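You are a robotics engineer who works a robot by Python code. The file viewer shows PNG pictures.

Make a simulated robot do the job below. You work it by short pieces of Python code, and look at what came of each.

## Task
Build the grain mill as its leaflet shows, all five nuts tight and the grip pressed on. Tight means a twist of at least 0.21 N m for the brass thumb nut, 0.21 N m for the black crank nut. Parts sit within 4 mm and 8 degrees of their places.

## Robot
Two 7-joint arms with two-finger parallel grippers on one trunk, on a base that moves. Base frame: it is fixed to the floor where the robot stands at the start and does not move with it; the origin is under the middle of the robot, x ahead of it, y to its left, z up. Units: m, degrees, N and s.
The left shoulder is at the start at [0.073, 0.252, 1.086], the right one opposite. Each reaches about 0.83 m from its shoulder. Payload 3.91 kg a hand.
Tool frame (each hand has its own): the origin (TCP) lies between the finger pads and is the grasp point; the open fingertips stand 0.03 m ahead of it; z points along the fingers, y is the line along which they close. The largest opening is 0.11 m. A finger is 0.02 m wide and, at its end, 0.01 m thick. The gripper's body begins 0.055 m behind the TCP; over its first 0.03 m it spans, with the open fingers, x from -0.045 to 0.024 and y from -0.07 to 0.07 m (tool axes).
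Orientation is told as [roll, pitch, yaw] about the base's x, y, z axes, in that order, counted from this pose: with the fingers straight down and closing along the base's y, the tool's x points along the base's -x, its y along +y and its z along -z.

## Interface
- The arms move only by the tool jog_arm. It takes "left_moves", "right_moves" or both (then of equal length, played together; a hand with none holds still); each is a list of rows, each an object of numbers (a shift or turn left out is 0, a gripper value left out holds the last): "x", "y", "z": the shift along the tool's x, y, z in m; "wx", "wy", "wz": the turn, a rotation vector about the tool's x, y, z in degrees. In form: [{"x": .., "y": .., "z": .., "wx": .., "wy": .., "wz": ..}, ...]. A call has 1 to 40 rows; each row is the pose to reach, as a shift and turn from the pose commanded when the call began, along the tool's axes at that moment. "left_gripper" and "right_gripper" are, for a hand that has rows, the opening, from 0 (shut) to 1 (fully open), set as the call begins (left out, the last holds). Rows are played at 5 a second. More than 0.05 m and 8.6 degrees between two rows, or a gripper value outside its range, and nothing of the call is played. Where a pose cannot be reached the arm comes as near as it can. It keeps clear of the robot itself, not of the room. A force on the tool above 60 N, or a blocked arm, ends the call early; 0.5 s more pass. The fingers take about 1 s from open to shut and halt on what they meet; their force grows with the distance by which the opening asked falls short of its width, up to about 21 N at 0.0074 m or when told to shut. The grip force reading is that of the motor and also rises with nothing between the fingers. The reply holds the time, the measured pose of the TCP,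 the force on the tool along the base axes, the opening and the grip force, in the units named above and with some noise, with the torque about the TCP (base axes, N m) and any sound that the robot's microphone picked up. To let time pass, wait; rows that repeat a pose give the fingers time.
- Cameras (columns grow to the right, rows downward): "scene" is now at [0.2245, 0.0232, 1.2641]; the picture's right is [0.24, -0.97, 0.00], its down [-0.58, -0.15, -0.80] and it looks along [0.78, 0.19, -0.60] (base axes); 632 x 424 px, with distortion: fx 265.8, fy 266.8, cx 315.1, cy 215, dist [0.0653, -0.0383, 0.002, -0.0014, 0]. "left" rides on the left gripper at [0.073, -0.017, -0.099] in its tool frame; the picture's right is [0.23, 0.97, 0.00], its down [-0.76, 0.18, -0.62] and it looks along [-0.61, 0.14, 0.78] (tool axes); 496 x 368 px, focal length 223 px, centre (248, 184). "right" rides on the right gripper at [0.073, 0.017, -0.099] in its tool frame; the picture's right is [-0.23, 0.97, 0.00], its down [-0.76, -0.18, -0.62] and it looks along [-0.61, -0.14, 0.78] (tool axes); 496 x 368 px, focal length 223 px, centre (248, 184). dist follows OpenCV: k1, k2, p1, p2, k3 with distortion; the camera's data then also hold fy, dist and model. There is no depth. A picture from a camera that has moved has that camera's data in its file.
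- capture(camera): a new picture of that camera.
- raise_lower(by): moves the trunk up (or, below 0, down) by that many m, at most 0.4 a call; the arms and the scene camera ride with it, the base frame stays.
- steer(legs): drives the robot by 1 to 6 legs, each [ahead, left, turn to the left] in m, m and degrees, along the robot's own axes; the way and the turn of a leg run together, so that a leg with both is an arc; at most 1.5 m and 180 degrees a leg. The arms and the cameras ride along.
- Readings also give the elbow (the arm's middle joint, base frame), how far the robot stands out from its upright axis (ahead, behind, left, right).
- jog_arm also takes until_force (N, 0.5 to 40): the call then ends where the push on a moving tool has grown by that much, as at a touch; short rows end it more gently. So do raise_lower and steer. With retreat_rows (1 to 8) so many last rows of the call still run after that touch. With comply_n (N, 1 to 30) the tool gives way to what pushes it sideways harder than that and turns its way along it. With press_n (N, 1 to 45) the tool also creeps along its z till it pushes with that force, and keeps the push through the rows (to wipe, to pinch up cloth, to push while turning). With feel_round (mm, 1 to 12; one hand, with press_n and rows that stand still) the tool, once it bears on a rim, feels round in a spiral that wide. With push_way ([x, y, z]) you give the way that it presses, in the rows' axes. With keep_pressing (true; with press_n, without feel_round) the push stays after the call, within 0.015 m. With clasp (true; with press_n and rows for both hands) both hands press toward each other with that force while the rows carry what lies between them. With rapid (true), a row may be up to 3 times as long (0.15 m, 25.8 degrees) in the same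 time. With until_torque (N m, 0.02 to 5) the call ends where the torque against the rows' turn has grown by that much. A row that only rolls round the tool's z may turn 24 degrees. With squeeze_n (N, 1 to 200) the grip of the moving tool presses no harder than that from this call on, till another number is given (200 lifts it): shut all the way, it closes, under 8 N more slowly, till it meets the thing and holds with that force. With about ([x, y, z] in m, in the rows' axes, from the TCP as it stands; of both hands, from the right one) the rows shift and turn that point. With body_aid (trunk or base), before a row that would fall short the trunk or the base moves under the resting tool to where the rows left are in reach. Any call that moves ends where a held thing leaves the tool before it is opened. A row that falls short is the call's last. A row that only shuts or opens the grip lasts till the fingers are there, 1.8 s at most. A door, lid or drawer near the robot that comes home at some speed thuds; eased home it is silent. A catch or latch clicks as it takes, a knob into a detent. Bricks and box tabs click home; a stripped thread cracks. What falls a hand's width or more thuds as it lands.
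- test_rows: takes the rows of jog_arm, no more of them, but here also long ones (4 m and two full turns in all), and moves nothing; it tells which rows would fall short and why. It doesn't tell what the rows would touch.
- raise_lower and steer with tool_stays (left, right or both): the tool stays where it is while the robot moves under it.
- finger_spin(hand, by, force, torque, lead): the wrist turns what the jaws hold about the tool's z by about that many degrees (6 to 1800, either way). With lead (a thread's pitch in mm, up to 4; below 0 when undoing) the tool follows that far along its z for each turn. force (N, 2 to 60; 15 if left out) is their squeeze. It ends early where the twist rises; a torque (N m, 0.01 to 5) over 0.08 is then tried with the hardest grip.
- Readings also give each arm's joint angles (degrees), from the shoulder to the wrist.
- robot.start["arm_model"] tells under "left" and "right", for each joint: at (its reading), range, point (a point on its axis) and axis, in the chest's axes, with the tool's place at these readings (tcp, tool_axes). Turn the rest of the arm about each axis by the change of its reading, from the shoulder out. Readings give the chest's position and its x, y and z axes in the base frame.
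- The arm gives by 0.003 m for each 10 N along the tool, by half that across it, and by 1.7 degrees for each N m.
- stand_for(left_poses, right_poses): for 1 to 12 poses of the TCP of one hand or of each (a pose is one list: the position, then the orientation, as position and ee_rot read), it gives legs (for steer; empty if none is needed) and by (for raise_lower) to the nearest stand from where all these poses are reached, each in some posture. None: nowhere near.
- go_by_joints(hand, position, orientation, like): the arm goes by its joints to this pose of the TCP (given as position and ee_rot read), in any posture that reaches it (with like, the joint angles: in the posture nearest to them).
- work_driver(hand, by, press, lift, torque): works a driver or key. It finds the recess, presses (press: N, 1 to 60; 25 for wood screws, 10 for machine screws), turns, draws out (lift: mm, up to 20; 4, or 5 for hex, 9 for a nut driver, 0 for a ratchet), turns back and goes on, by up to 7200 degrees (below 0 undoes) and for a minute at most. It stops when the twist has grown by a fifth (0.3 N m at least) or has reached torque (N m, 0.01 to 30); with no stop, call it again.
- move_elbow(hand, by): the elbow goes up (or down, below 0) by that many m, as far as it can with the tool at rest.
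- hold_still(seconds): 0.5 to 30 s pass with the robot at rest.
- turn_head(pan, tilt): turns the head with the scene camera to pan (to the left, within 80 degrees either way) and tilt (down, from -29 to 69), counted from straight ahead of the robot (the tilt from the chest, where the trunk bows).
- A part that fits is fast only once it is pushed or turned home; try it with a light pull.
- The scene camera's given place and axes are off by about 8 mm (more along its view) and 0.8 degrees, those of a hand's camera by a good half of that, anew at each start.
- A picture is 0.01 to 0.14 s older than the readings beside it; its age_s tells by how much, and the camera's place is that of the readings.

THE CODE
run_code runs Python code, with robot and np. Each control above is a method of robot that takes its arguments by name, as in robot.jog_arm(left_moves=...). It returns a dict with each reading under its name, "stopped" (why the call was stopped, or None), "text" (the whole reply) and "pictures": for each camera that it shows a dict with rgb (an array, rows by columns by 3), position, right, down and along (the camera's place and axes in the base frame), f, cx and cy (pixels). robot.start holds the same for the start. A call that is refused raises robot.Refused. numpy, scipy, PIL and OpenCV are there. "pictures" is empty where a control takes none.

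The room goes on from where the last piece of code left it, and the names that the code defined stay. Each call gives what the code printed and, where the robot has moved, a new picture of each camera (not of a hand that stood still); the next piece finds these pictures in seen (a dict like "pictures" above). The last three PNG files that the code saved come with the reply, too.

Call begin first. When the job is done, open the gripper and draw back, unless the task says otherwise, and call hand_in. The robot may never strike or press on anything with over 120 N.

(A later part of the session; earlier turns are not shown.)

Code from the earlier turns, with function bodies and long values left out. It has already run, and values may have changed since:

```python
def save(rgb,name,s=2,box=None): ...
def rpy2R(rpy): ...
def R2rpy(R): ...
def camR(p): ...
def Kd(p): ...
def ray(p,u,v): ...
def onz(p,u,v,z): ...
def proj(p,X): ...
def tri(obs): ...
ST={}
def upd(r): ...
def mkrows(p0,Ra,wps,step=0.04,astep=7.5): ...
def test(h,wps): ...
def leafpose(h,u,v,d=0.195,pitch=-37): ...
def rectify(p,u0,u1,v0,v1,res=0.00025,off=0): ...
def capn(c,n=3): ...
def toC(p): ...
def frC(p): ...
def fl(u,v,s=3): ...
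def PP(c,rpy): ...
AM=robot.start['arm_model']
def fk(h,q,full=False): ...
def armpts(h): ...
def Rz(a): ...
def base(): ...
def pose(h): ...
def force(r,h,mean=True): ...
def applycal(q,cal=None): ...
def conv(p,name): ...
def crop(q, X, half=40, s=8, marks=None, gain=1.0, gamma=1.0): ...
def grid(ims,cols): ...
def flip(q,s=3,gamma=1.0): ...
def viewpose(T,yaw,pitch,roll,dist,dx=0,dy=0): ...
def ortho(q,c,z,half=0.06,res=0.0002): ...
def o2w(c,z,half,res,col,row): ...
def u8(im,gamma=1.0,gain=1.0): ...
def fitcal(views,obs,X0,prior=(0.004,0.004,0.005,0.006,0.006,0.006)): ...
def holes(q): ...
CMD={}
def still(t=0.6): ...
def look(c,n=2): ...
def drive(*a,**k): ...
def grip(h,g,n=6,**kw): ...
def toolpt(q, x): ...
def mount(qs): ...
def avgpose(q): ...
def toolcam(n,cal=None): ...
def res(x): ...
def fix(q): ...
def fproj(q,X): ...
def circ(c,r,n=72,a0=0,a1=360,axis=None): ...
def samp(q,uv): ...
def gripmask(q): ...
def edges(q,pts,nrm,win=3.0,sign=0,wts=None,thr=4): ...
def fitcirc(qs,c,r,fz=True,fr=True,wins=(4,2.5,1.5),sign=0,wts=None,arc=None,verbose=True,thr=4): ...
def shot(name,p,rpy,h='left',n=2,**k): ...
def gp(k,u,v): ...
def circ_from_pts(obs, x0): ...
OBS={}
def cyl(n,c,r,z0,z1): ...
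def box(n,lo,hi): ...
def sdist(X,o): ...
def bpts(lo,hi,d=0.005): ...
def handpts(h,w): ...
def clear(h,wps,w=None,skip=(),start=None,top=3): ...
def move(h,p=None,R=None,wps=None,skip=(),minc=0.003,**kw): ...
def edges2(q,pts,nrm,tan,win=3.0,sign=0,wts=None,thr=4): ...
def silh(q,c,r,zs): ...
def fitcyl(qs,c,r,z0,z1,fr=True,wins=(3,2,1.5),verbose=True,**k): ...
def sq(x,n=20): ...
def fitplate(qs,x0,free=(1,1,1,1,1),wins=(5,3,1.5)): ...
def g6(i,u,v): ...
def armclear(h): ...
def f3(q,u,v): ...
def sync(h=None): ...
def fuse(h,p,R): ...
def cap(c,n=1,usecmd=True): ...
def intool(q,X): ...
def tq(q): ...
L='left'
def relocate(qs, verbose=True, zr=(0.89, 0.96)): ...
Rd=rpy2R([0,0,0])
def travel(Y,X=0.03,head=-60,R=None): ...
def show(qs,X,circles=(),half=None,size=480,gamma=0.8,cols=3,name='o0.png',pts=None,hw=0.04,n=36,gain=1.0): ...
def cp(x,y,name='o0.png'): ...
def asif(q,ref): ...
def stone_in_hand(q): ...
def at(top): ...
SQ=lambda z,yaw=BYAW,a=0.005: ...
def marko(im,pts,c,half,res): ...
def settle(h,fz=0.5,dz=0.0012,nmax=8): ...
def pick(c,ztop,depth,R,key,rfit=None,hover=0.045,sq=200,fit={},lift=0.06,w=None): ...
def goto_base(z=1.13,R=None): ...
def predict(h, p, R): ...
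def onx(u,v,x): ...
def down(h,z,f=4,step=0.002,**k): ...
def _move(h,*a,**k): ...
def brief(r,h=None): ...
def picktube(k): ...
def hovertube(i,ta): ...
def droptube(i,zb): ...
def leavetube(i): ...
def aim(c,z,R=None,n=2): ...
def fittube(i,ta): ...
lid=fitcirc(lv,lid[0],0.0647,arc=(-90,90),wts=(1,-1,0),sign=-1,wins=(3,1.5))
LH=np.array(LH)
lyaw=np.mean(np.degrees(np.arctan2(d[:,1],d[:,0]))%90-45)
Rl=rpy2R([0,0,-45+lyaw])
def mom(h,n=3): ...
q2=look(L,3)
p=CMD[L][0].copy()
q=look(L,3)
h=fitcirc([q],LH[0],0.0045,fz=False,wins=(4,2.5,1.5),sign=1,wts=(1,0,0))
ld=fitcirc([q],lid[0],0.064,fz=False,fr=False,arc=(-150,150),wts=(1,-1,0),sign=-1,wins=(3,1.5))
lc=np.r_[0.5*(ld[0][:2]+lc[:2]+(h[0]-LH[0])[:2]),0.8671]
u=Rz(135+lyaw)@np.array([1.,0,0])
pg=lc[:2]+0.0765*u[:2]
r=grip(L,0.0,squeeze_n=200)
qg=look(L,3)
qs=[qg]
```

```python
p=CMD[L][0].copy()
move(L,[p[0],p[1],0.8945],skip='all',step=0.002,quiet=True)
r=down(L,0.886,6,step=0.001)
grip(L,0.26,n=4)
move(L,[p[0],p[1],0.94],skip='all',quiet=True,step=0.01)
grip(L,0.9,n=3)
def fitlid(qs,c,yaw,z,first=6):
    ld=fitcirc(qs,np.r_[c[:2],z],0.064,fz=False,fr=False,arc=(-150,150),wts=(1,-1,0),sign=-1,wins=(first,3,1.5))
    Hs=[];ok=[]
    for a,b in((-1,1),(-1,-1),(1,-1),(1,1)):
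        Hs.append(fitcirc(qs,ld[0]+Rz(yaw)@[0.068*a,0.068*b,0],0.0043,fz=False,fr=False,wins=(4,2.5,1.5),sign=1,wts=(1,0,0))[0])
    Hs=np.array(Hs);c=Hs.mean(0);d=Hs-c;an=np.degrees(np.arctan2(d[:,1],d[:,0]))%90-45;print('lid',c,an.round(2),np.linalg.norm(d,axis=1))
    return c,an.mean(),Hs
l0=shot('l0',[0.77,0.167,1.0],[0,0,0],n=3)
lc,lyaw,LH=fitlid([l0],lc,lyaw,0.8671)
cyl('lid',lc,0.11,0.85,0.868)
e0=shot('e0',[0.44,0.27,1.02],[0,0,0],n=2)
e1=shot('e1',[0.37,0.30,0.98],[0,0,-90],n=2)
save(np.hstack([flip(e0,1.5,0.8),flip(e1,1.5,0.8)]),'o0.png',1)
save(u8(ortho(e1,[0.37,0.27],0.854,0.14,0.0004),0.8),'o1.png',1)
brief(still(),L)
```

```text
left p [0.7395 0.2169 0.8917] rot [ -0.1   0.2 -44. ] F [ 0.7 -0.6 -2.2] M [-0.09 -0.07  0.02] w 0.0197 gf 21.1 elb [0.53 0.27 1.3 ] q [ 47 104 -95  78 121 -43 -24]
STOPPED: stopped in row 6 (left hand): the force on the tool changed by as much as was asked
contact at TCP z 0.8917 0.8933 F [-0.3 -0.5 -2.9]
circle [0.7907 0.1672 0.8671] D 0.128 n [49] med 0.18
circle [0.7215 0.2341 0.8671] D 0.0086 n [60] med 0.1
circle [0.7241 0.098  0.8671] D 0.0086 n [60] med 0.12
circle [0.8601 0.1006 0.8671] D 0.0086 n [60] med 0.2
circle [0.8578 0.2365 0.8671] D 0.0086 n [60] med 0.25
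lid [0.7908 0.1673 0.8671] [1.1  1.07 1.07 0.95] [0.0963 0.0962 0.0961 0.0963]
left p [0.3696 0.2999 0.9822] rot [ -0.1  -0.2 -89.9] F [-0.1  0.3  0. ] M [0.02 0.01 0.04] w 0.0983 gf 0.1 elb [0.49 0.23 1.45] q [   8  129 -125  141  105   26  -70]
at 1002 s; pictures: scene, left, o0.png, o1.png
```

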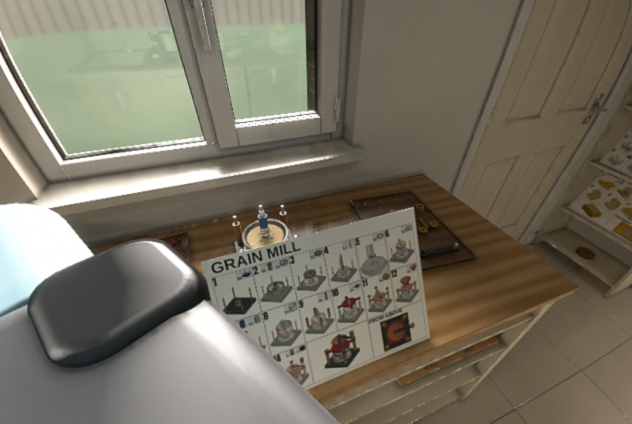

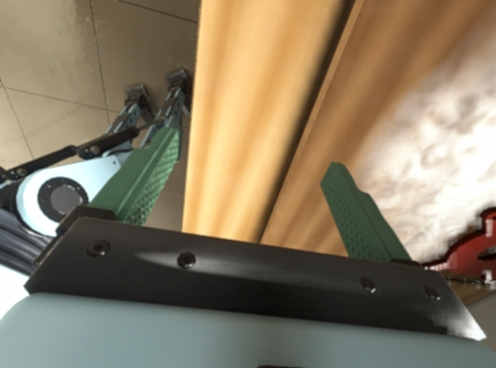

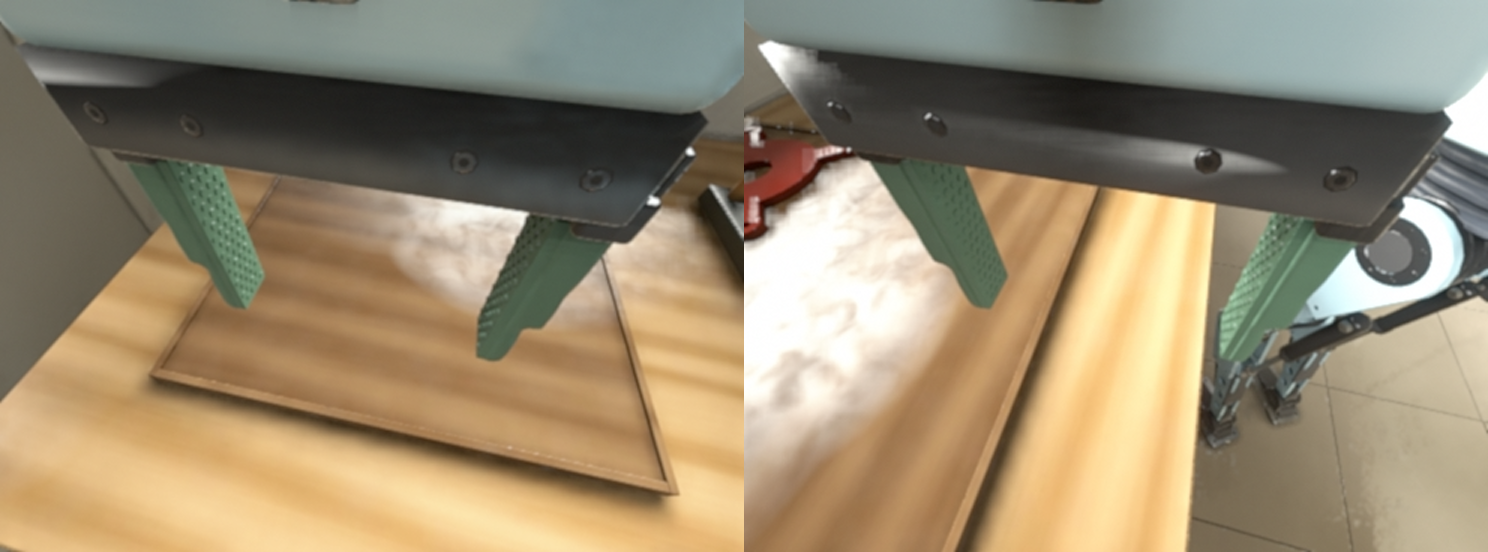

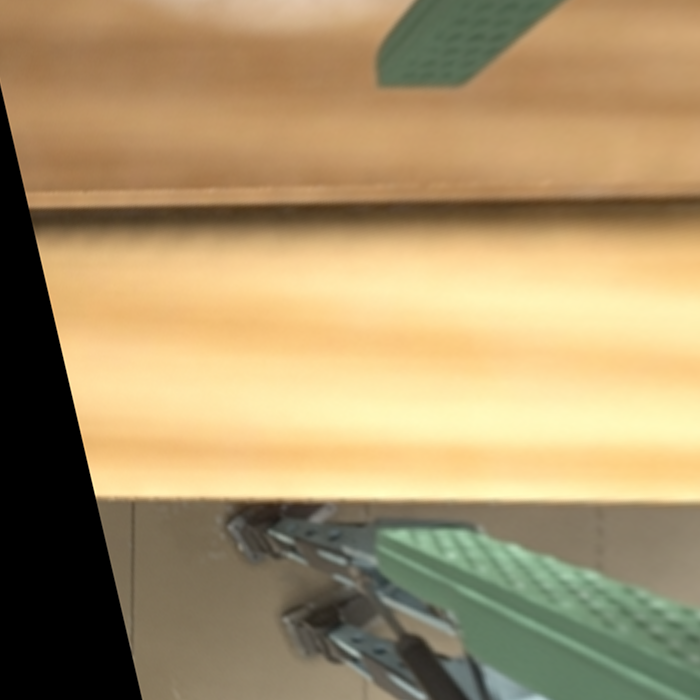

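```python
move(L,wps=[([0.50,0.28,1.03],rpy2R([0,0,-40])),([0.70,0.22,1.0],Rd)],quiet=True,grip=0.5)
brief(ST|{'text':''},L)
pg=lc[:2]+[0,0.0413]
move(L,[pg[0],pg[1],0.95],Rd,quiet=True)
q=aim(pg,0.915,Rd,n=1)
hh=fitcirc([q],lc,0.0213,fz=False,arc=(110,250),wts=(1,-1,0),sign=1,wins=(3,1.5))
show([q],lc+[0,0.02,0],[(lc,0.0213),(lc,0.064)],hw=0.07,size=600,gamma=0.6,name='o1.png')
move(L,[pg[0],pg[1],0.902],Rd,skip='all',quiet=True)
r=down(L,0.883,3,step=0.0012)
if abs(pose(L)[0][2]-0.889)<0.003:
    move(L,CMD[L][0]+[0,0,0.001],skip='all',quiet=True)
    r=grip(L,0.0,squeeze_n=200);brief(r,L);qg=look(L,3);OBS.pop('lid')
    move(L,CMD[L][0]+[0,0,0.02],skip='all',step=0.003,quiet=True);print(mom(L));q=look(L,3)
    save(np.hstack([flip(qg,1.5,0.7),flip(q,1.5,0.7)]),'o0.png',1)
```

```text
left p [0.7021 0.2196 1.0006] rot [-0.1  0.1 -0. ] F [-0.1  0.3  0. ] M [-0.01 -0.01 -0.02] w 0.0551 gf 0.0 elb [0.56 0.04 1.39] q [-45 137 -70  95  57  46 122]
  
aim: cmd err [ 0.03 -0.03] picture pose err [ 0.06 -0.1 ]
circle [0.7896 0.1678 0.8671] D 0.0428 n [60] med 0.31
left p [0.7918 0.2084 0.8884] rot [-0.1  0.1 -0. ] F [-0.3 -0.2  0.5] M [ 0.    0.09 -0.01] w 0.055 gf 0.1 elb [0.59 0.11 1.28] q [-62 116 -38  61  28  43 151]
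STOPPED: stopped in row 14 (left hand): the force on the tool changed by as much as was asked
contact at TCP z 0.8884 0.8886 F [-0.2 -0.2  0.1]
left p [0.7908 0.2086 0.8915] rot [ 0.4 -0.2  0. ] F [-0.1  0.4  0.1] M [ 0.03  0.01 -0.03] w 0.0438 gf 20.6 elb [0.59 0.11 1.29] q [-61 117 -39  62  28  42 151]
(array([-0.22, -0.24, -4.03]), array([-0.162,  0.008,  0.017]))
at 1021 s; pictures: scene, left, o1.png, o0.png
```

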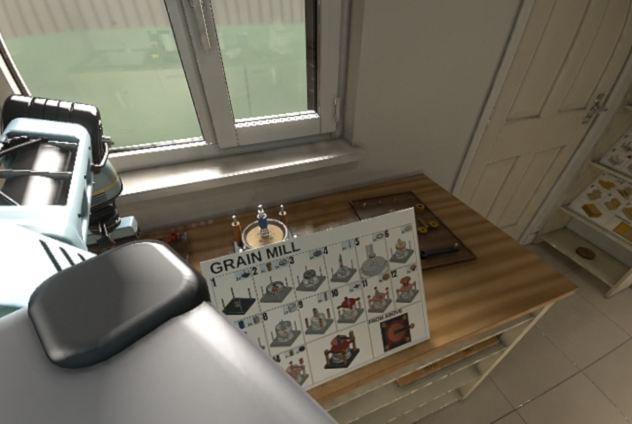

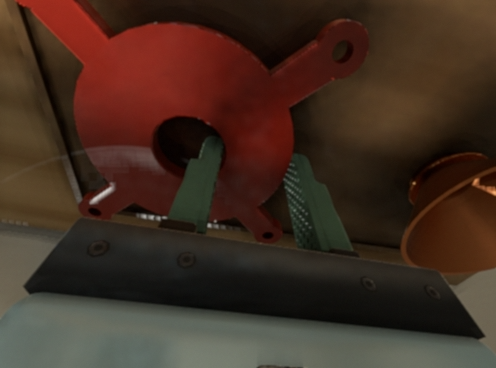

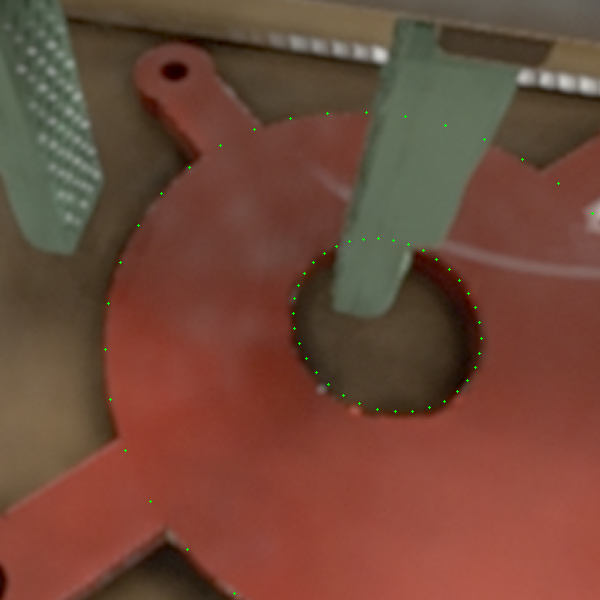

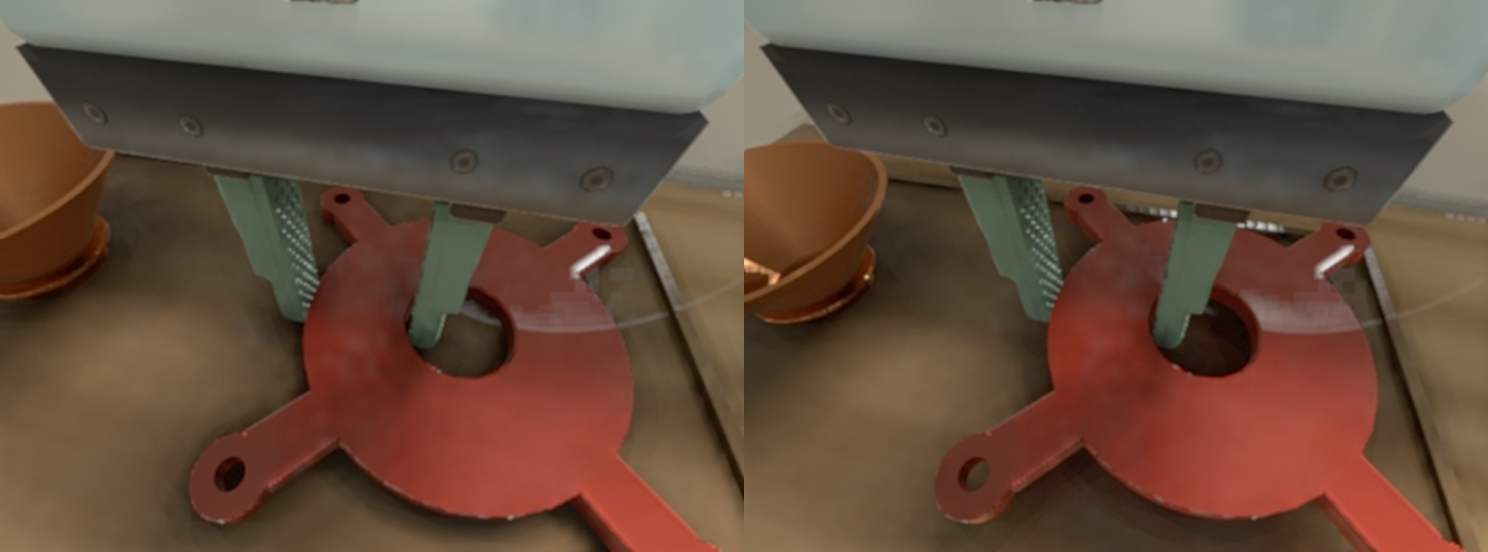

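```python
lc2,ly2,_=fitlid([asif(q,qg)],lc,lyaw,0.8671,first=4) if False else (None,None,None)
ldh=fitcirc([asif(q,qg)],lc,0.064,fz=False,fr=False,arc=(-150,150),wts=(1,-1,0),sign=-1,wins=(3,1.5))
Pl=intool(qg,ldh[0]);print(Pl)
Rp=rpy2R([0,0,-1.0])
tgt=np.array([0.3425,0.33,0.864])-Rp@Pl;print(tgt)
move(L,wps=[([0.77,0.21,0.96],Rd),([0.55,0.27,0.96],Rp),([tgt[0],tgt[1],0.94],Rp)],step=0.015);print(armclear(L))
q=look(L)
ed=u8(ortho(q,[0.36,0.33],0.854,0.14,0.0004),0.8);save(ed,'o1.png',1)
move(L,[tgt[0],tgt[1],0.90],Rp,step=0.01,quiet=True,skip='all')
r=down(L,0.875,5,step=0.0012)
```

```text
circle [0.7908 0.168  0.8671] D 0.128 n [27] med 0.42
[ 0.0001 -0.0406  0.0225]
[0.3433 0.3706 0.8865]
note: pose error [0.0033 0.0025 0.0042]
left p [0.3466 0.3731 0.9442] rot [ 0.3  0.2 -1.1] F [-0.6  0.9 -3.4] M [ 0.22 -0.03  0.04] w 0.0438 gf 20.8 elb [0.32 0.35 1.44] q [  50  147 -146  128   82   -3   23]
resync
[0.216, 0.43, 0.337]
Traceback (most recent call last):
  File "code98", line 10, in <module>
    move(L,[tgt[0],tgt[1],0.90],Rp,step=0.01,quiet=True,skip='all')
    ~~~~^^^^^^^^^^^^^^^^^^^^^^^^^^^^^^^^^^^^^^^^^^^^^^^^^^^^^^^^^^^
  File "code30", line 11, in move
    return _move(h,wps=wps,**kw)
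  File "code83", line 12, in _move
    r=__move(h,*a,**k)
  File "code38", line 14, in _move
    if 'every row is in reach' not in t: raise RuntimeError(t)
                                         ^^^^^^^^^^^^^^^^^^^^^
RuntimeError: left hand would fall short: row 1, 2, 3, 4, 5 (row 1: joint 2, 3 at its end (1 is at the shoulder); short by 0.01 m and 0.0 degrees; another posture of the arm reaches the last pose; with body_aid the robot looks for a place from which the rows are in reach)
at 1032 s; pictures: scene, left, o1.png
```

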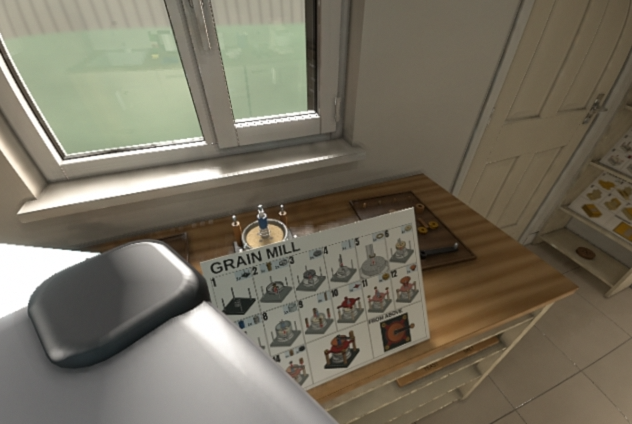

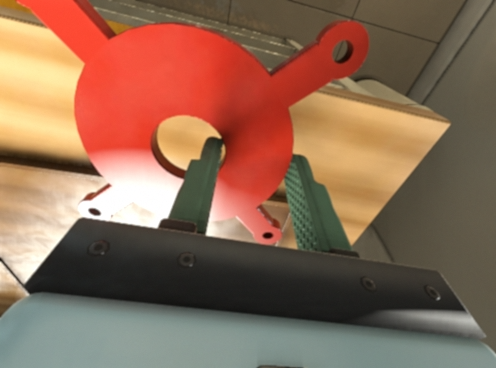

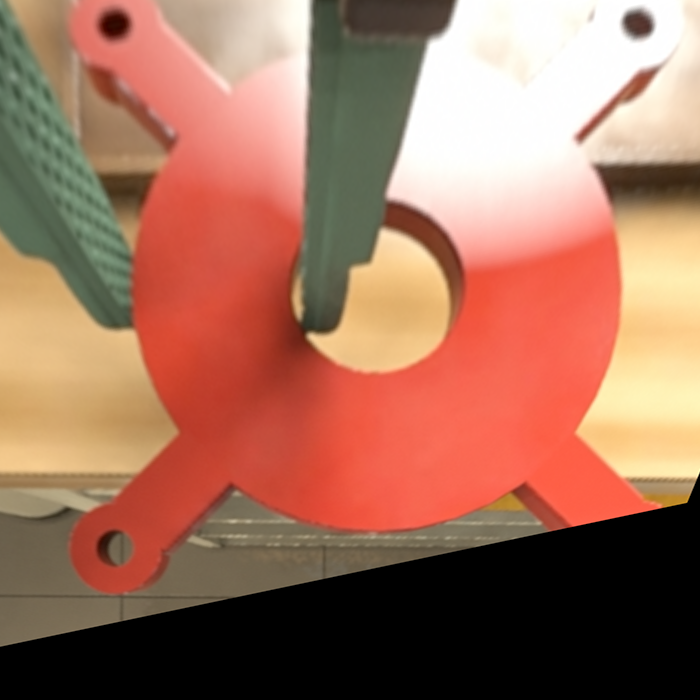

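```python
move(L,[0.37,0.34,0.96],Rp,step=0.01,quiet=False)
r=drive(-0.10,0.06,-40,tool_stays='left');brief(still(),L);brief(ST|{'text':''},'right')
```

```text
left p [0.3673 0.3385 0.9582] rot [-0.1  0.  -1.2] F [-0.3  1.2 -4.5] M [ 0.15 -0.03 -0.01] w 0.0441 gf 21.0 elb [0.33 0.34 1.45] q [  46  147 -139  134   64   -6   46]
base [ -0.0973   0.0618 -40.1   ] stopped None [0.413, 0.28, 0.636, 0.598] [-0.1295, 0.048, 1.264]
['stops so far: 1']
left p [0.3674 0.339  0.9584] rot [-0.1 -0.1 -0.6] F [ 0.1 -0.1 -4.1] M [0.18 0.01 0.03] w 0.0441 gf 21.1 elb [0.23 0.53 1.35] q [ 37 112 -71 128  82 -49  62]
right p [-0.0037 -0.4095  1.2115] rot [ -0.4 -11.  -29.9] F [-0.3  0.2 -0.2] M [0.04 0.   0.  ] w 0.11 gf 0.1 elb [-0.28 -0.46  1.23] q [  81   57  -45  120   90 -115   48]
at 1043 s; pictures: scene, right, left
```

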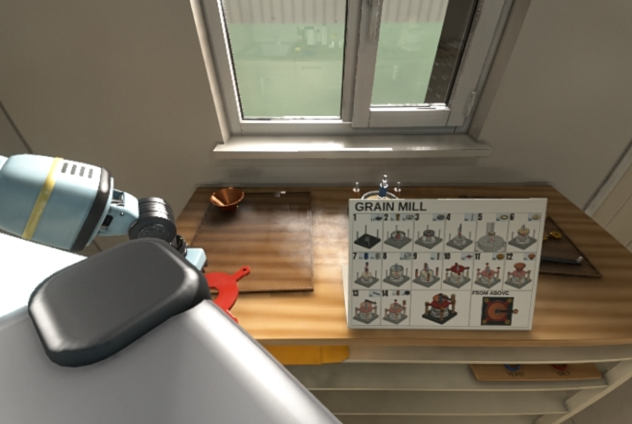

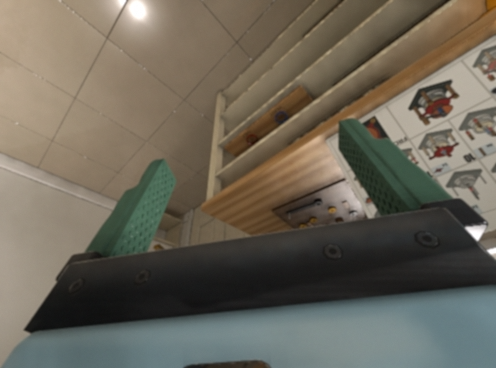

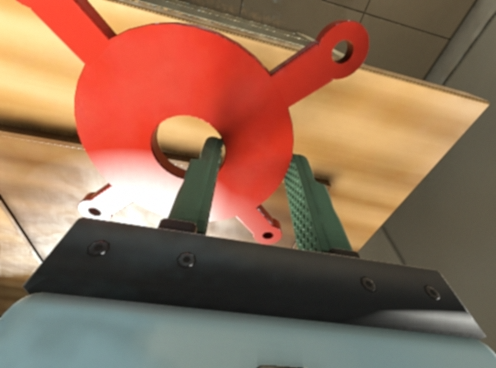

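```python
tgt=np.array([0.3412,0.31,0.864])-Rp@Pl
move(L,[tgt[0],tgt[1],0.93],Rp,step=0.01,quiet=True)
move(L,[tgt[0],tgt[1],0.90],Rp,step=0.01,quiet=True,skip='all')
r=down(L,0.875,6,step=0.0012)
ok=settle(L,fz=-0.5,dz=0.0008,nmax=4);zc=pose(L)[0][2];print('TCP z',zc)
assert ok and zc>0.878
grip(L,0.5,n=4)
move(L,CMD[L][0]+[0,0,0.04],skip='all',quiet=True,step=0.008)
grip(L,1.0,n=3)
lc=np.array([0.3412,0.31,0.863])
k0=shot('k0',[0.33,0.31,1.0],[0,0,0],n=3)
k1=shot('k1',[0.341,0.33,1.0],[0,0,-90],n=3)
k2=shot('k2',[0.341,0.30,1.0],[0,0,70],n=3)
kv=[k0,k1,k2]
ld=fitcirc(kv,lc,0.064,arc=(-90,90),wts=(1,-1,0),sign=-1,wins=(5,3,1.5))
save(grid([u8(ortho(q,ld[0],ld[0][2],0.1,0.0004),0.8) for q in kv],3),'o0.png',1)
```

```text
left p [0.342 0.351 0.885] rot [-0.2 -0.3 -1.1] F [ 0.1 -0.  -3.6] M [ 0.16  0.01 -0.01] w 0.0441 gf 21.1 elb [0.26 0.52 1.32] q [ 33 105 -80 125  68 -40  70]
STOPPED: stopped in row 18 (left hand): the force on the tool changed by as much as was asked
contact at TCP z 0.885 0.8862 F [-0.4 -0.2 -3.5]
0.886 [-0.1  0.3 -3.9]
0.8862 [ 0.1 -0.1 -4. ]
0.8836 [-0.1 -0.3 -4.1]
0.8836 [ 0.5  0.1 -3.9]
TCP z 0.8836
Traceback (most recent call last):
  File "code100", line 7, in <module>
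    assert ok and zc>0.878
           ^^^^^^^^^^^^^^^
AssertionError
at 1055 s; pictures: scene, left
```

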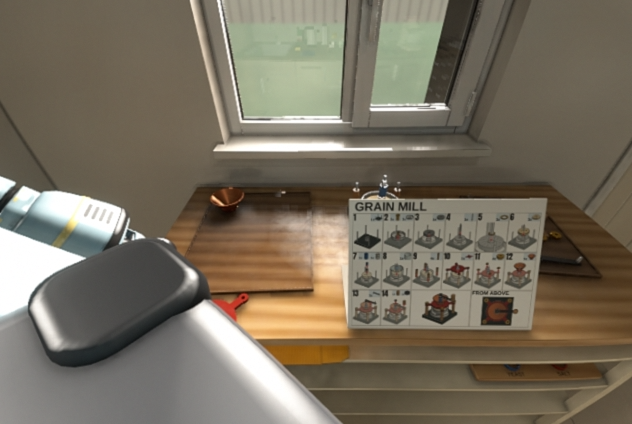

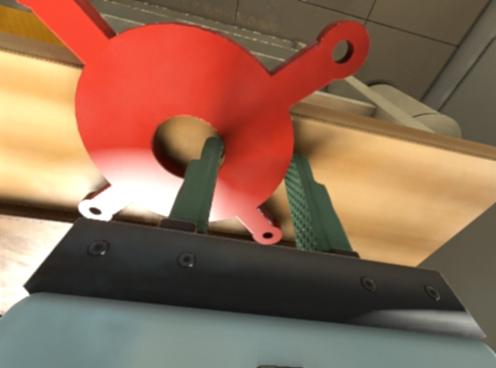

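```python
import inspect
r=still(0.6)
print(brief(r,L))
print(pose(L))
```

```text
left p [0.342  0.3505 0.8834] rot [-0.2 -0.3 -1.1] F [ 0.2 -0.1 -4. ] M [ 0.18 -0.02  0.01] w 0.0441 gf 20.4 elb [0.26 0.52 1.32] q [ 33 105 -80 125  67 -40  71]
None
(array([0.342 , 0.3505, 0.8834]), array([[-0.9998,  0.0192,  0.0052],
       [ 0.0192,  0.9998, -0.0036],
       [-0.0052, -0.0035, -1.    ]]))
at 1056 s; pictures: scene
```

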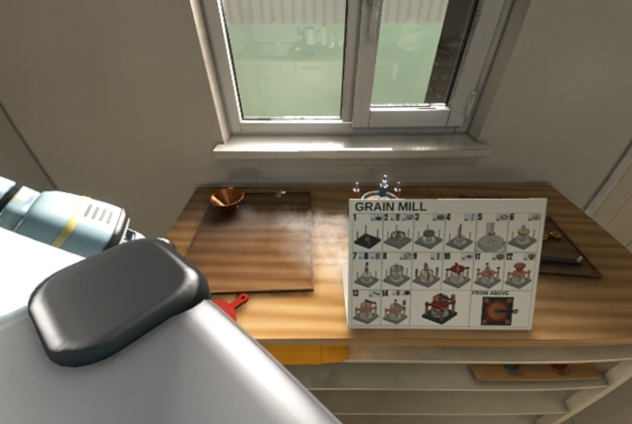

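```python
print(CMD[L][0])
for i in range(5):
    move(L,CMD[L][0]-[0,0,0.0008],skip='all',quiet=True,check=False);r=still(0.5);F=force(r,L)
    print(CMD[L][0].round(4),pose(L)[0].round(4),F.round(1),mom(L).round(3))
    if F[2]>-0.5: break
q=look(L)
save(q['rgb'],'o0.png',2)
```

```text
[0.3423 0.3506 0.8811]
Traceback (most recent call last):
  File "code102", line 4, in <module>
    print(CMD[L][0].round(4),pose(L)[0].round(4),F.round(1),mom(L).round(3))
                                                            ^^^^^^^^^^^^
AttributeError: 'tuple' object has no attribute 'round'. Did you mean: 'count'?
at 1058 s; pictures: scene
```

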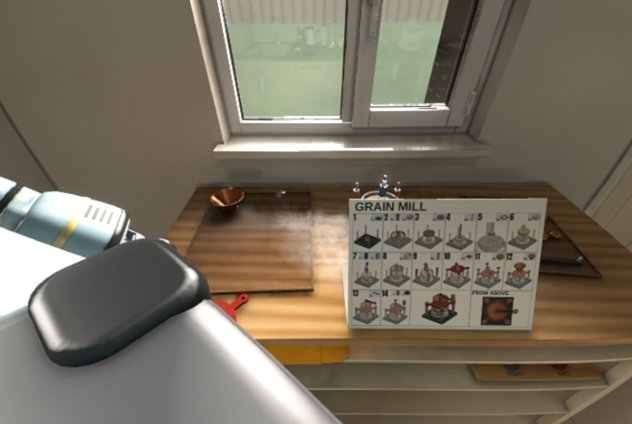

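```python
r=still(0.5);print(CMD[L][0].round(4),pose(L)[0].round(4),force(r,L).round(1),mom(L))
q=look(L)
save(q['rgb'],'o0.png',2)
```

```text
[0.3423 0.3506 0.8803] [0.3407 0.3509 0.8827] [-0.3  0.1 -3. ] (array([ 0.  ,  0.04, -3.12]), array([-0.193,  0.029, -0.016]))
at 1061 s; pictures: scene, o0.png
```

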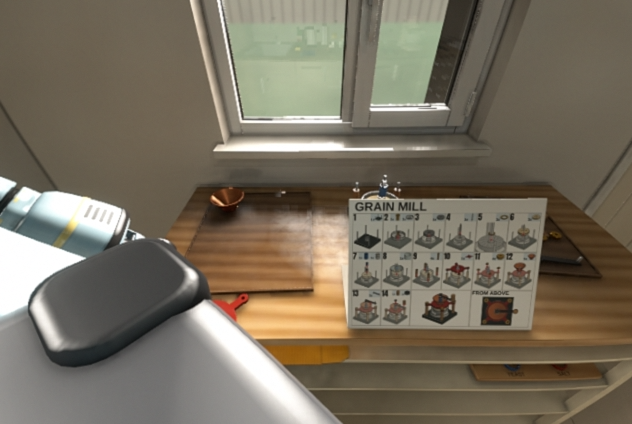

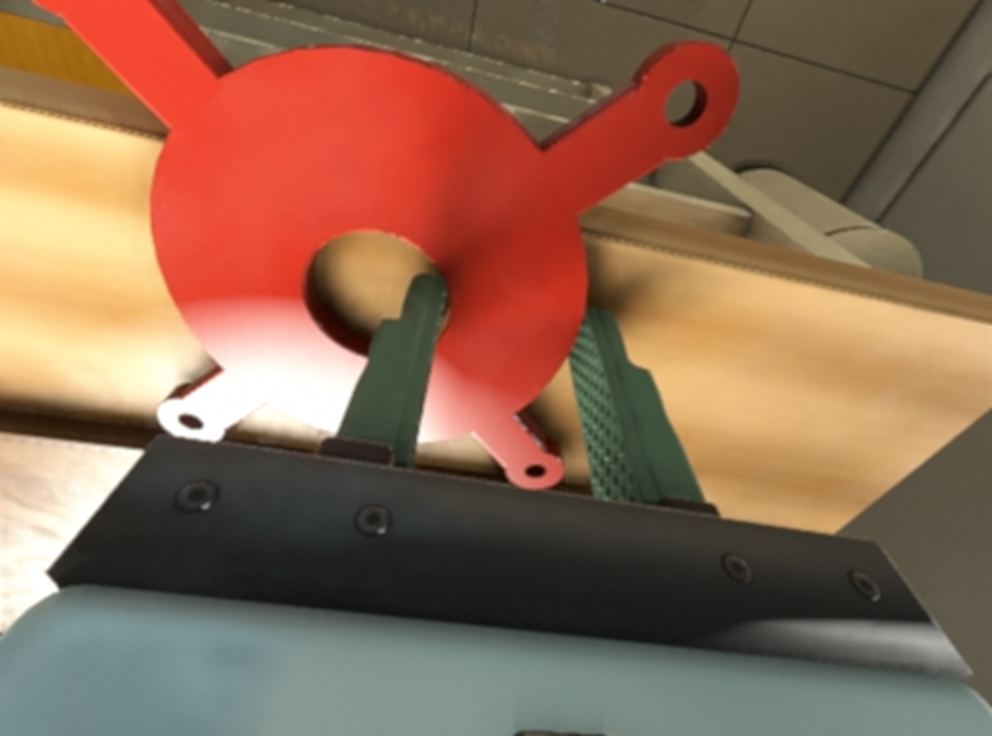

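```python
for i in range(4):
    move(L,CMD[L][0]-[0,0,0.0006],skip='all',quiet=True,check=False);F,M=mom(L,1)
    print(CMD[L][0].round(4),pose(L)[0].round(4),F,M)
    if F[2]>0: break
q=look(L)
save(q['rgb'],'o0.png',2)
```

```text
[0.342  0.3511 0.8805] [0.3407 0.3509 0.8827] [ 0.32  0.2  -3.3 ] [-0.187  0.064  0.01 ]
[0.342  0.3511 0.8799] [0.3407 0.351  0.8827] [-0.09 -0.3  -0.11] [-0.153 -0.052 -0.08 ]
[0.342  0.3511 0.8793] [0.3406 0.3513 0.8827] [-0.25 -0.26 -0.35] [-0.194  0.052  0.   ]
[0.342  0.3511 0.8787] [0.3406 0.3513 0.8827] [ 0.2 -0.   3.1] [-0.157  0.019 -0.01 ]
at 1065 s; pictures: scene, o0.png
```

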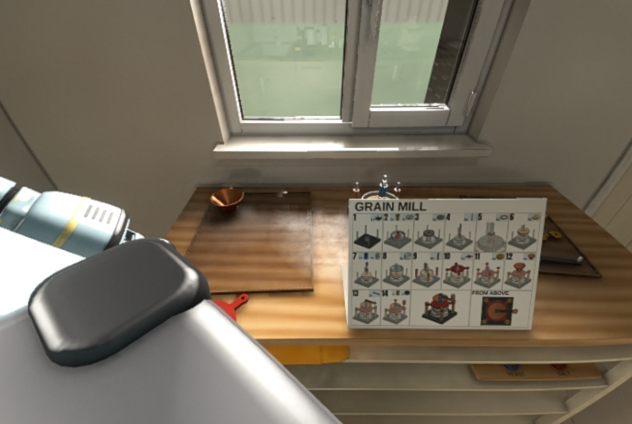

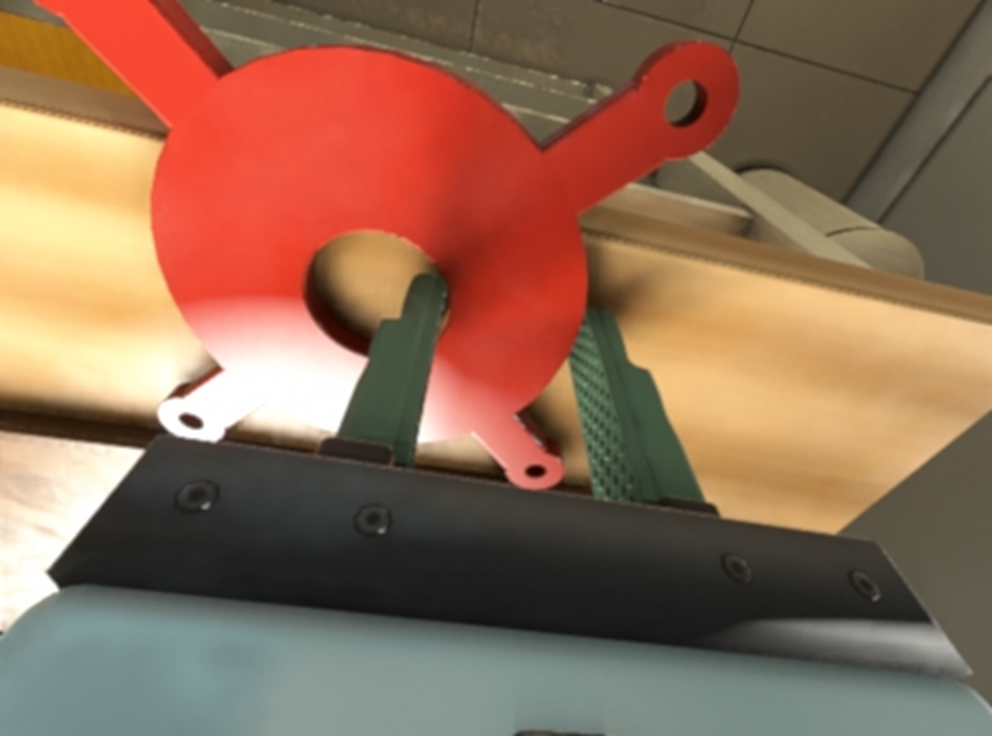

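```python
move(L,CMD[L][0]+[0,0,0.001],skip='all',quiet=True,check=False)
r=grip(L,0.5);brief(r,L)
move(L,CMD[L][0]+[0,0,0.05],skip='all',quiet=True,step=0.008);brief(ST|{'text':'','stopped':None},L) if False else None
print(pose(L)[0],force(ST,L))
k0=shot('k0',[0.33,0.31,1.0],[0,0,0],skip='all')
save(k0['rgb'],'o0.png',2)
```

```text
left p [0.341  0.3509 0.8827] rot [ 0.  -0.4 -1.1] F [-0.  -0.   0.1] M [-0.   -0.01 -0.01] w 0.0547 gf 0.1 elb [0.26 0.52 1.32] q [ 33 105 -80 125  66 -40  72]
[0.3415 0.3496 0.9307] [-0.0185 -0.0369  0.14  ]
at 1071 s; pictures: scene, left, o0.png
```

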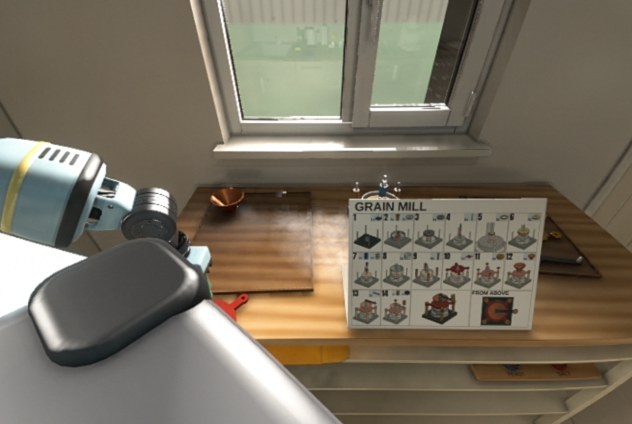

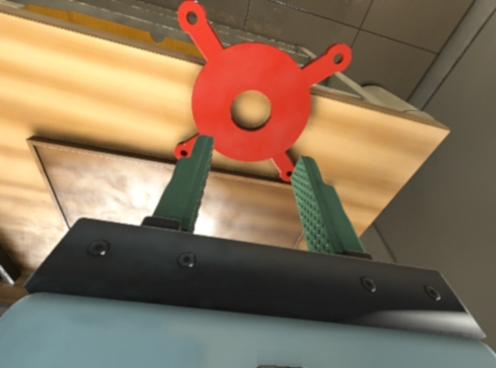

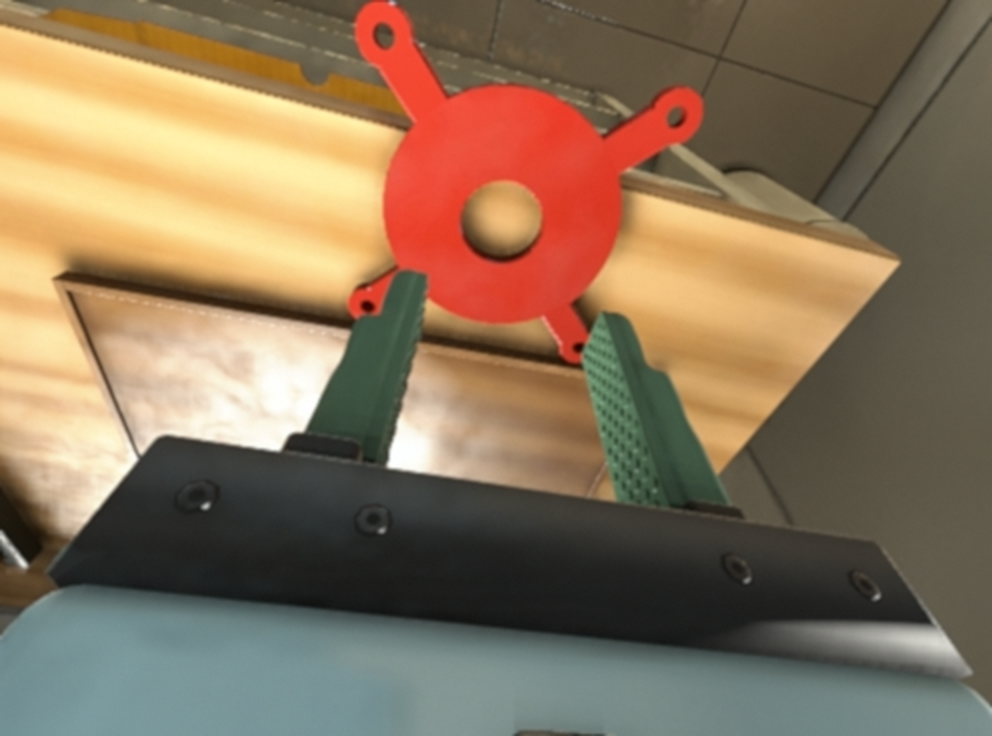

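```python
move(L,CMD[L][0],grip=1.0,hold=4,skip='all',quiet=True)
k0=look(L)
out=[k0]
for nm,p,rpy in (('k1',[0.34,0.30,1.0],[0,0,-80]),('k2',[0.36,0.31,1.0],[0,0,60])):
    try: out.append(shot(nm,p,rpy,skip='all'))
    except Exception as e: print(nm,e)
ks=out
c,rr=fitcirc(ks,[0.3405,0.31,0.862],0.0213,wins=(6,3,1.5),sign=1,wts=(1,-1,0),arc=(120,240))
c2,rr2=fitcirc(ks,[0.3405,0.31,0.862],0.064,wins=(6,3,1.5),sign=-1,wts=(1,-1,0),arc=(-100,100))
LC,LY,LH=fitlid(ks,c2,-1,c2[2])
show(ks,LC,circles=[(LC,0.064),(LC,0.0213)]+[(h,0.0043) for h in LH],hw=0.11,size=560)
```

```text
circle [0.3401 0.3091 0.8591] D 0.0443 n [60, 60, 60] med 0.27
circle [0.3397 0.3093 0.8594] D 0.1273 n [53, 52, 52] med 0.2
circle [0.3397 0.3092 0.8594] D 0.128 n [49, 52, 48] med 0.38
circle [0.2718 0.3773 0.8594] D 0.0086 n [60, 0, 60] med 0.26
circle [0.2726 0.2414 0.8594] D 0.0086 n [60, 60, 0] med 0.28
circle [0.4081 0.2415 0.8594] D 0.0086 n [60, 60, 60] med 0.23
circle [0.4079 0.3771 0.8594] D 0.0086 n [60, 60, 60] med 0.23
lid [0.3401 0.3093 0.8594] [ 0.12  0.19  0.07 -0.  ] [0.0964 0.0958 0.096  0.0959]
at 1082 s; pictures: scene, left, o0.png
```

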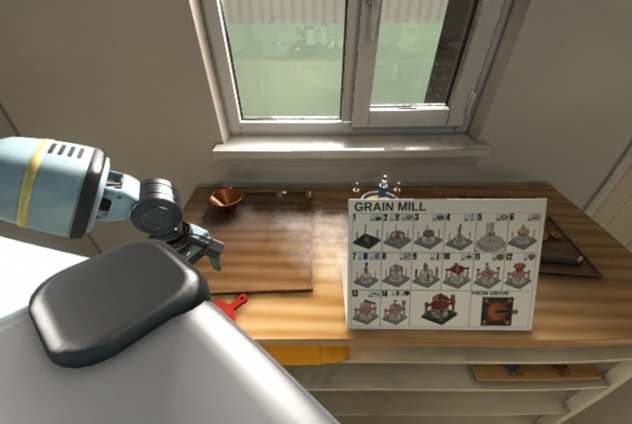

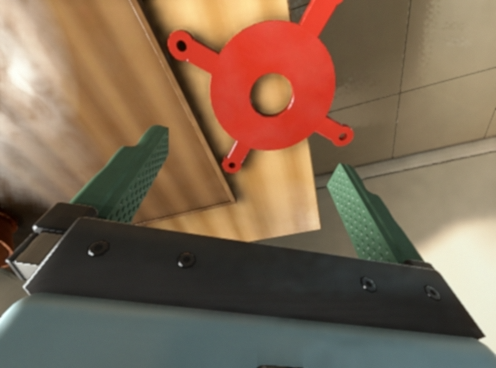

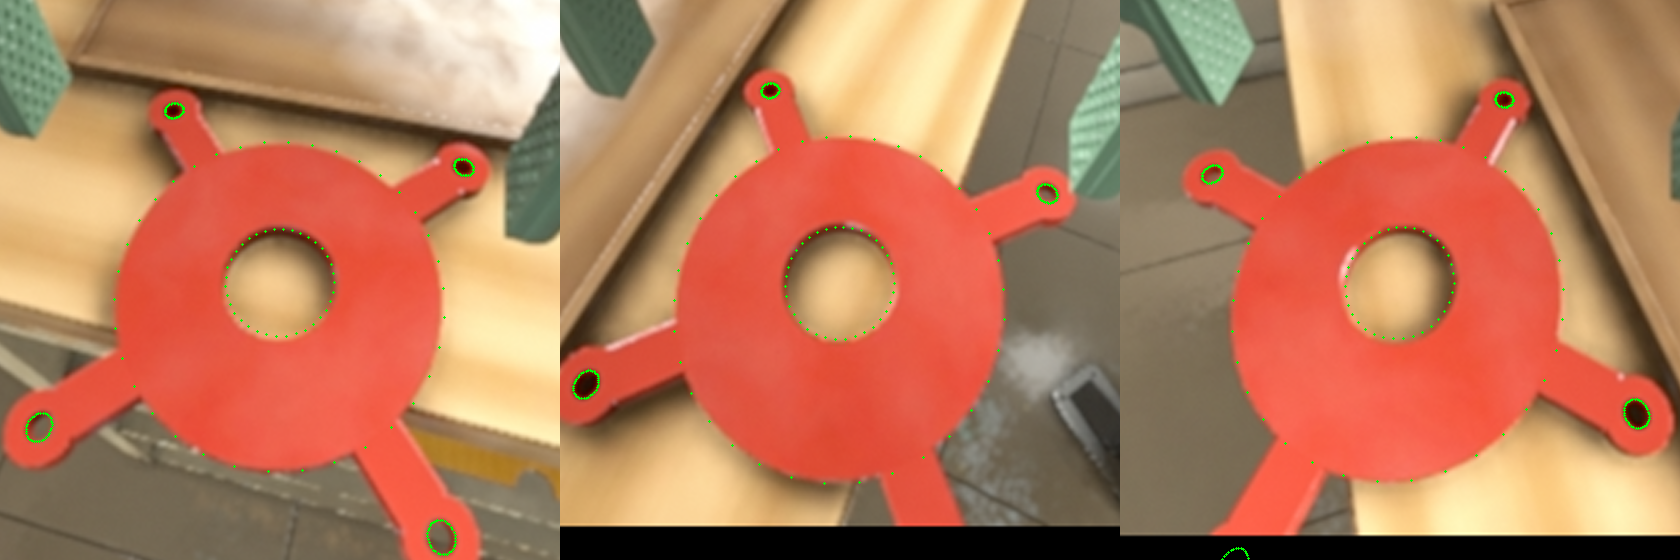

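```python
print(AM[L]['range'],ST['chest position'],ST['stands out'],base(),ST.get('trunk travel'))
print(list(ST.keys()))
print({k:(v if not isinstance(v,dict) else v) for k,v in OBS.items()})
```

```text
[[-66.0, 170.0], [-23.0, 147.0], [-147.0, 147.0], [2.0, 144.0], [-164.0, 164.0], [-115.0, 115.0], [-172.0, 172.0]] [-0.1273, 0.0479, 1.2629] [0.413, 0.28, 0.635, 0.599] (np.float64(-0.09725997625555541), np.float64(0.06180507275919024), -40.1) None
['stopped', 't', 'left_position', 'left_ee_rot', 'left_contact_force', 'left_moment', 'left_gripper_width', 'left_gripper_force', 'left_joint angles', 'left_elbow', 'right_position', 'right_ee_rot', 'right_contact_force', 'right_moment', 'right_gripper_width', 'right_gripper_force', 'right_joint angles', 'right_elbow', 'trunk travel left (down, up)', 'robot x, y, heading', 'stands out', 'chest position', 'chest axes', 'head pan, tilt', 'left_mean force', 'right_mean force', "left joints allow a turn about the tool's z of", "right joints allow a turn about the tool's z of", 'right hand out of reach, approached as far as the arm can', 'stops so far', 'stopped in leg 1', 'stopped in row 12 (left hand)', 'stopped in row 10 (left hand)', 'stopped in row 23 (left hand)', 'stopped in row 17 (left hand)', 'stopped in row 14 (left hand)', 'stopped in row 25 (left hand)', 'stopped in row 16 (left hand)', 'stopped in row 22 (left hand)', 'stopped in row 8 (left hand)', 'stopped in row 34 (left hand)', 'stopped in row 15 (left hand)', 'stopped in row 6 (left hand)', 'stopped in row 18 (left hand)']
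{'leaflet': ('b', array([ 0.31 , -0.447,  0.84 ]), array([ 0.49 , -0.01 ,  1.122])), 'sill': ('b', array([ 0.9 , -0.59,  0.99]), array([1.1 , 0.45, 1.04])), 'wall': ('b', array([ 0.95, -1.  ,  0.8 ]), array([1.2, 1. , 2. ])), 'counter': ('b', array([ 0.31, -0.92,  0.7 ]), array([0.97 , 0.56 , 0.859])), 'hopper': ('c', np.float64(0.7861335449736445), np.float64(0.36402016754096694), 0.057, 0.86, 0.915), 'rod0': ('c', np.float64(0.6163659433633196), np.float64(-0.08342163094120494), 0.0045, 0.86, 0.984), 'rod1': ('c', np.float64(0.6143889950198138), np.float64(-0.21974126772756236), 0.0045, 0.86, 0.984), 'rod2': ('c', np.float64(0.7499100942717533), np.float64(-0.22150647814484892), 0.0045, 0.86, 0.984), 'rod3': ('c', np.float64(0.7517687404932089), np.float64(-0.08541693228628615), 0.0045, 0.86, 0.984), 'plate': ('b', array([ 0.592, -0.244,  0.85 ]), array([ 0.775, -0.061,  0.875])), 'ped': ('c', np.float64(0.6831), np.float64(-0.1525), 0.022, 0.87, 0.905), 'holder': ('c', np.float64(0.7062), np.float64(-0.7046), 0.017, 0.85, 0.888), 'blk': ('c', np.float64(0.6788588491249754), np.float64(-0.5218991726483413), 0.013, 0.85, np.float64(0.8730909343213072)), 'grip': ('c', np.float64(0.6905755456429823), np.float64(-0.5810927343050944), 0.016, 0.85, np.float64(0.9040572053281617)), 'n1': ('c', np.float64(0.5991637165849739), np.float64(-0.5639696663183256), 0.015, 0.85, np.float64(0.8737395529345339)), 'n2': ('c', np.float64(0.610737251296662), np.float64(-0.6431638667109189), 0.015, 0.85, np.float64(0.8743435010384428)), 'n3': ('c', np.float64(0.6205259671891121), np.float64(-0.6944962849898214), 0.015, 0.85, np.float64(0.8742996547975715)), 'n4': ('c', np.float64(0.6927806420321642), np.float64(-0.6318033982725642), 0.015, 0.85, np.float64(0.8736028519428936)), 'pin': ('c',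 np.float64(0.5145715048445247), np.float64(-0.6843209540893748), 0.005, 0.85, np.float64(0.8827491451728717)), 'crank': ('b', array([ 0.505, -0.695,  0.85 ]), array([ 0.54 , -0.56 ,  0.875])), 'blockA': ('b', array([ 0.6  , -0.525,  0.85 ]), array([ 0.637, -0.508,  0.866])), 'blockB': ('b', array([ 0.618, -0.683,  0.85 ]), array([ 0.67 , -0.663,  0.866])), 'bushin': ('c', np.float64(0.6831), np.float64(-0.1525), 0.013, 0.9, 0.924), 'pan': ('c', np.float64(0.6831), np.float64(-0.1525), 0.066, 0.87, 0.901), 'bed': ('c', np.float64(0.6831), np.float64(-0.1525), 0.05, 0.9, 0.926), 'shaft': ('c', np.float64(0.6828), np.float64(-0.1524), 0.008, 0.9, 1.052), 'runner': ('c', np.float64(0.6828), np.float64(-0.1524), 0.05, 0.92, 0.95), 'worm': ('c', np.float64(0.6828), np.float64(-0.1524), 0.014, 0.94, 0.985), 'sleeve': ('c', np.float64(0.6828), np.float64(-0.1524), 0.0115, 0.98, 1.02), 'glass': ('c', np.float64(0.6828), np.float64(-0.1524), 0.062, 0.87, 0.958), 'tube2': ('c', np.float64(0.749877018820662), np.float64(-0.22142463902027174), 0.0102, 0.87, 0.958), 'tube3': ('c', np.float64(0.7517557701944517), np.float64(-0.08538649445835768), 0.0102, 0.87, 0.958), 'tube1': ('c', np.float64(0.6141230975620596), np.float64(-0.21959260554856658), 0.0102, 0.87, 0.958), 'tube0': ('c', np.float64(0.6160609999968745), np.float64(-0.08343941552275519), 0.0102, 0.87, 0.958)}
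at 1082 s; pictures: none, as the robot has not moved
```

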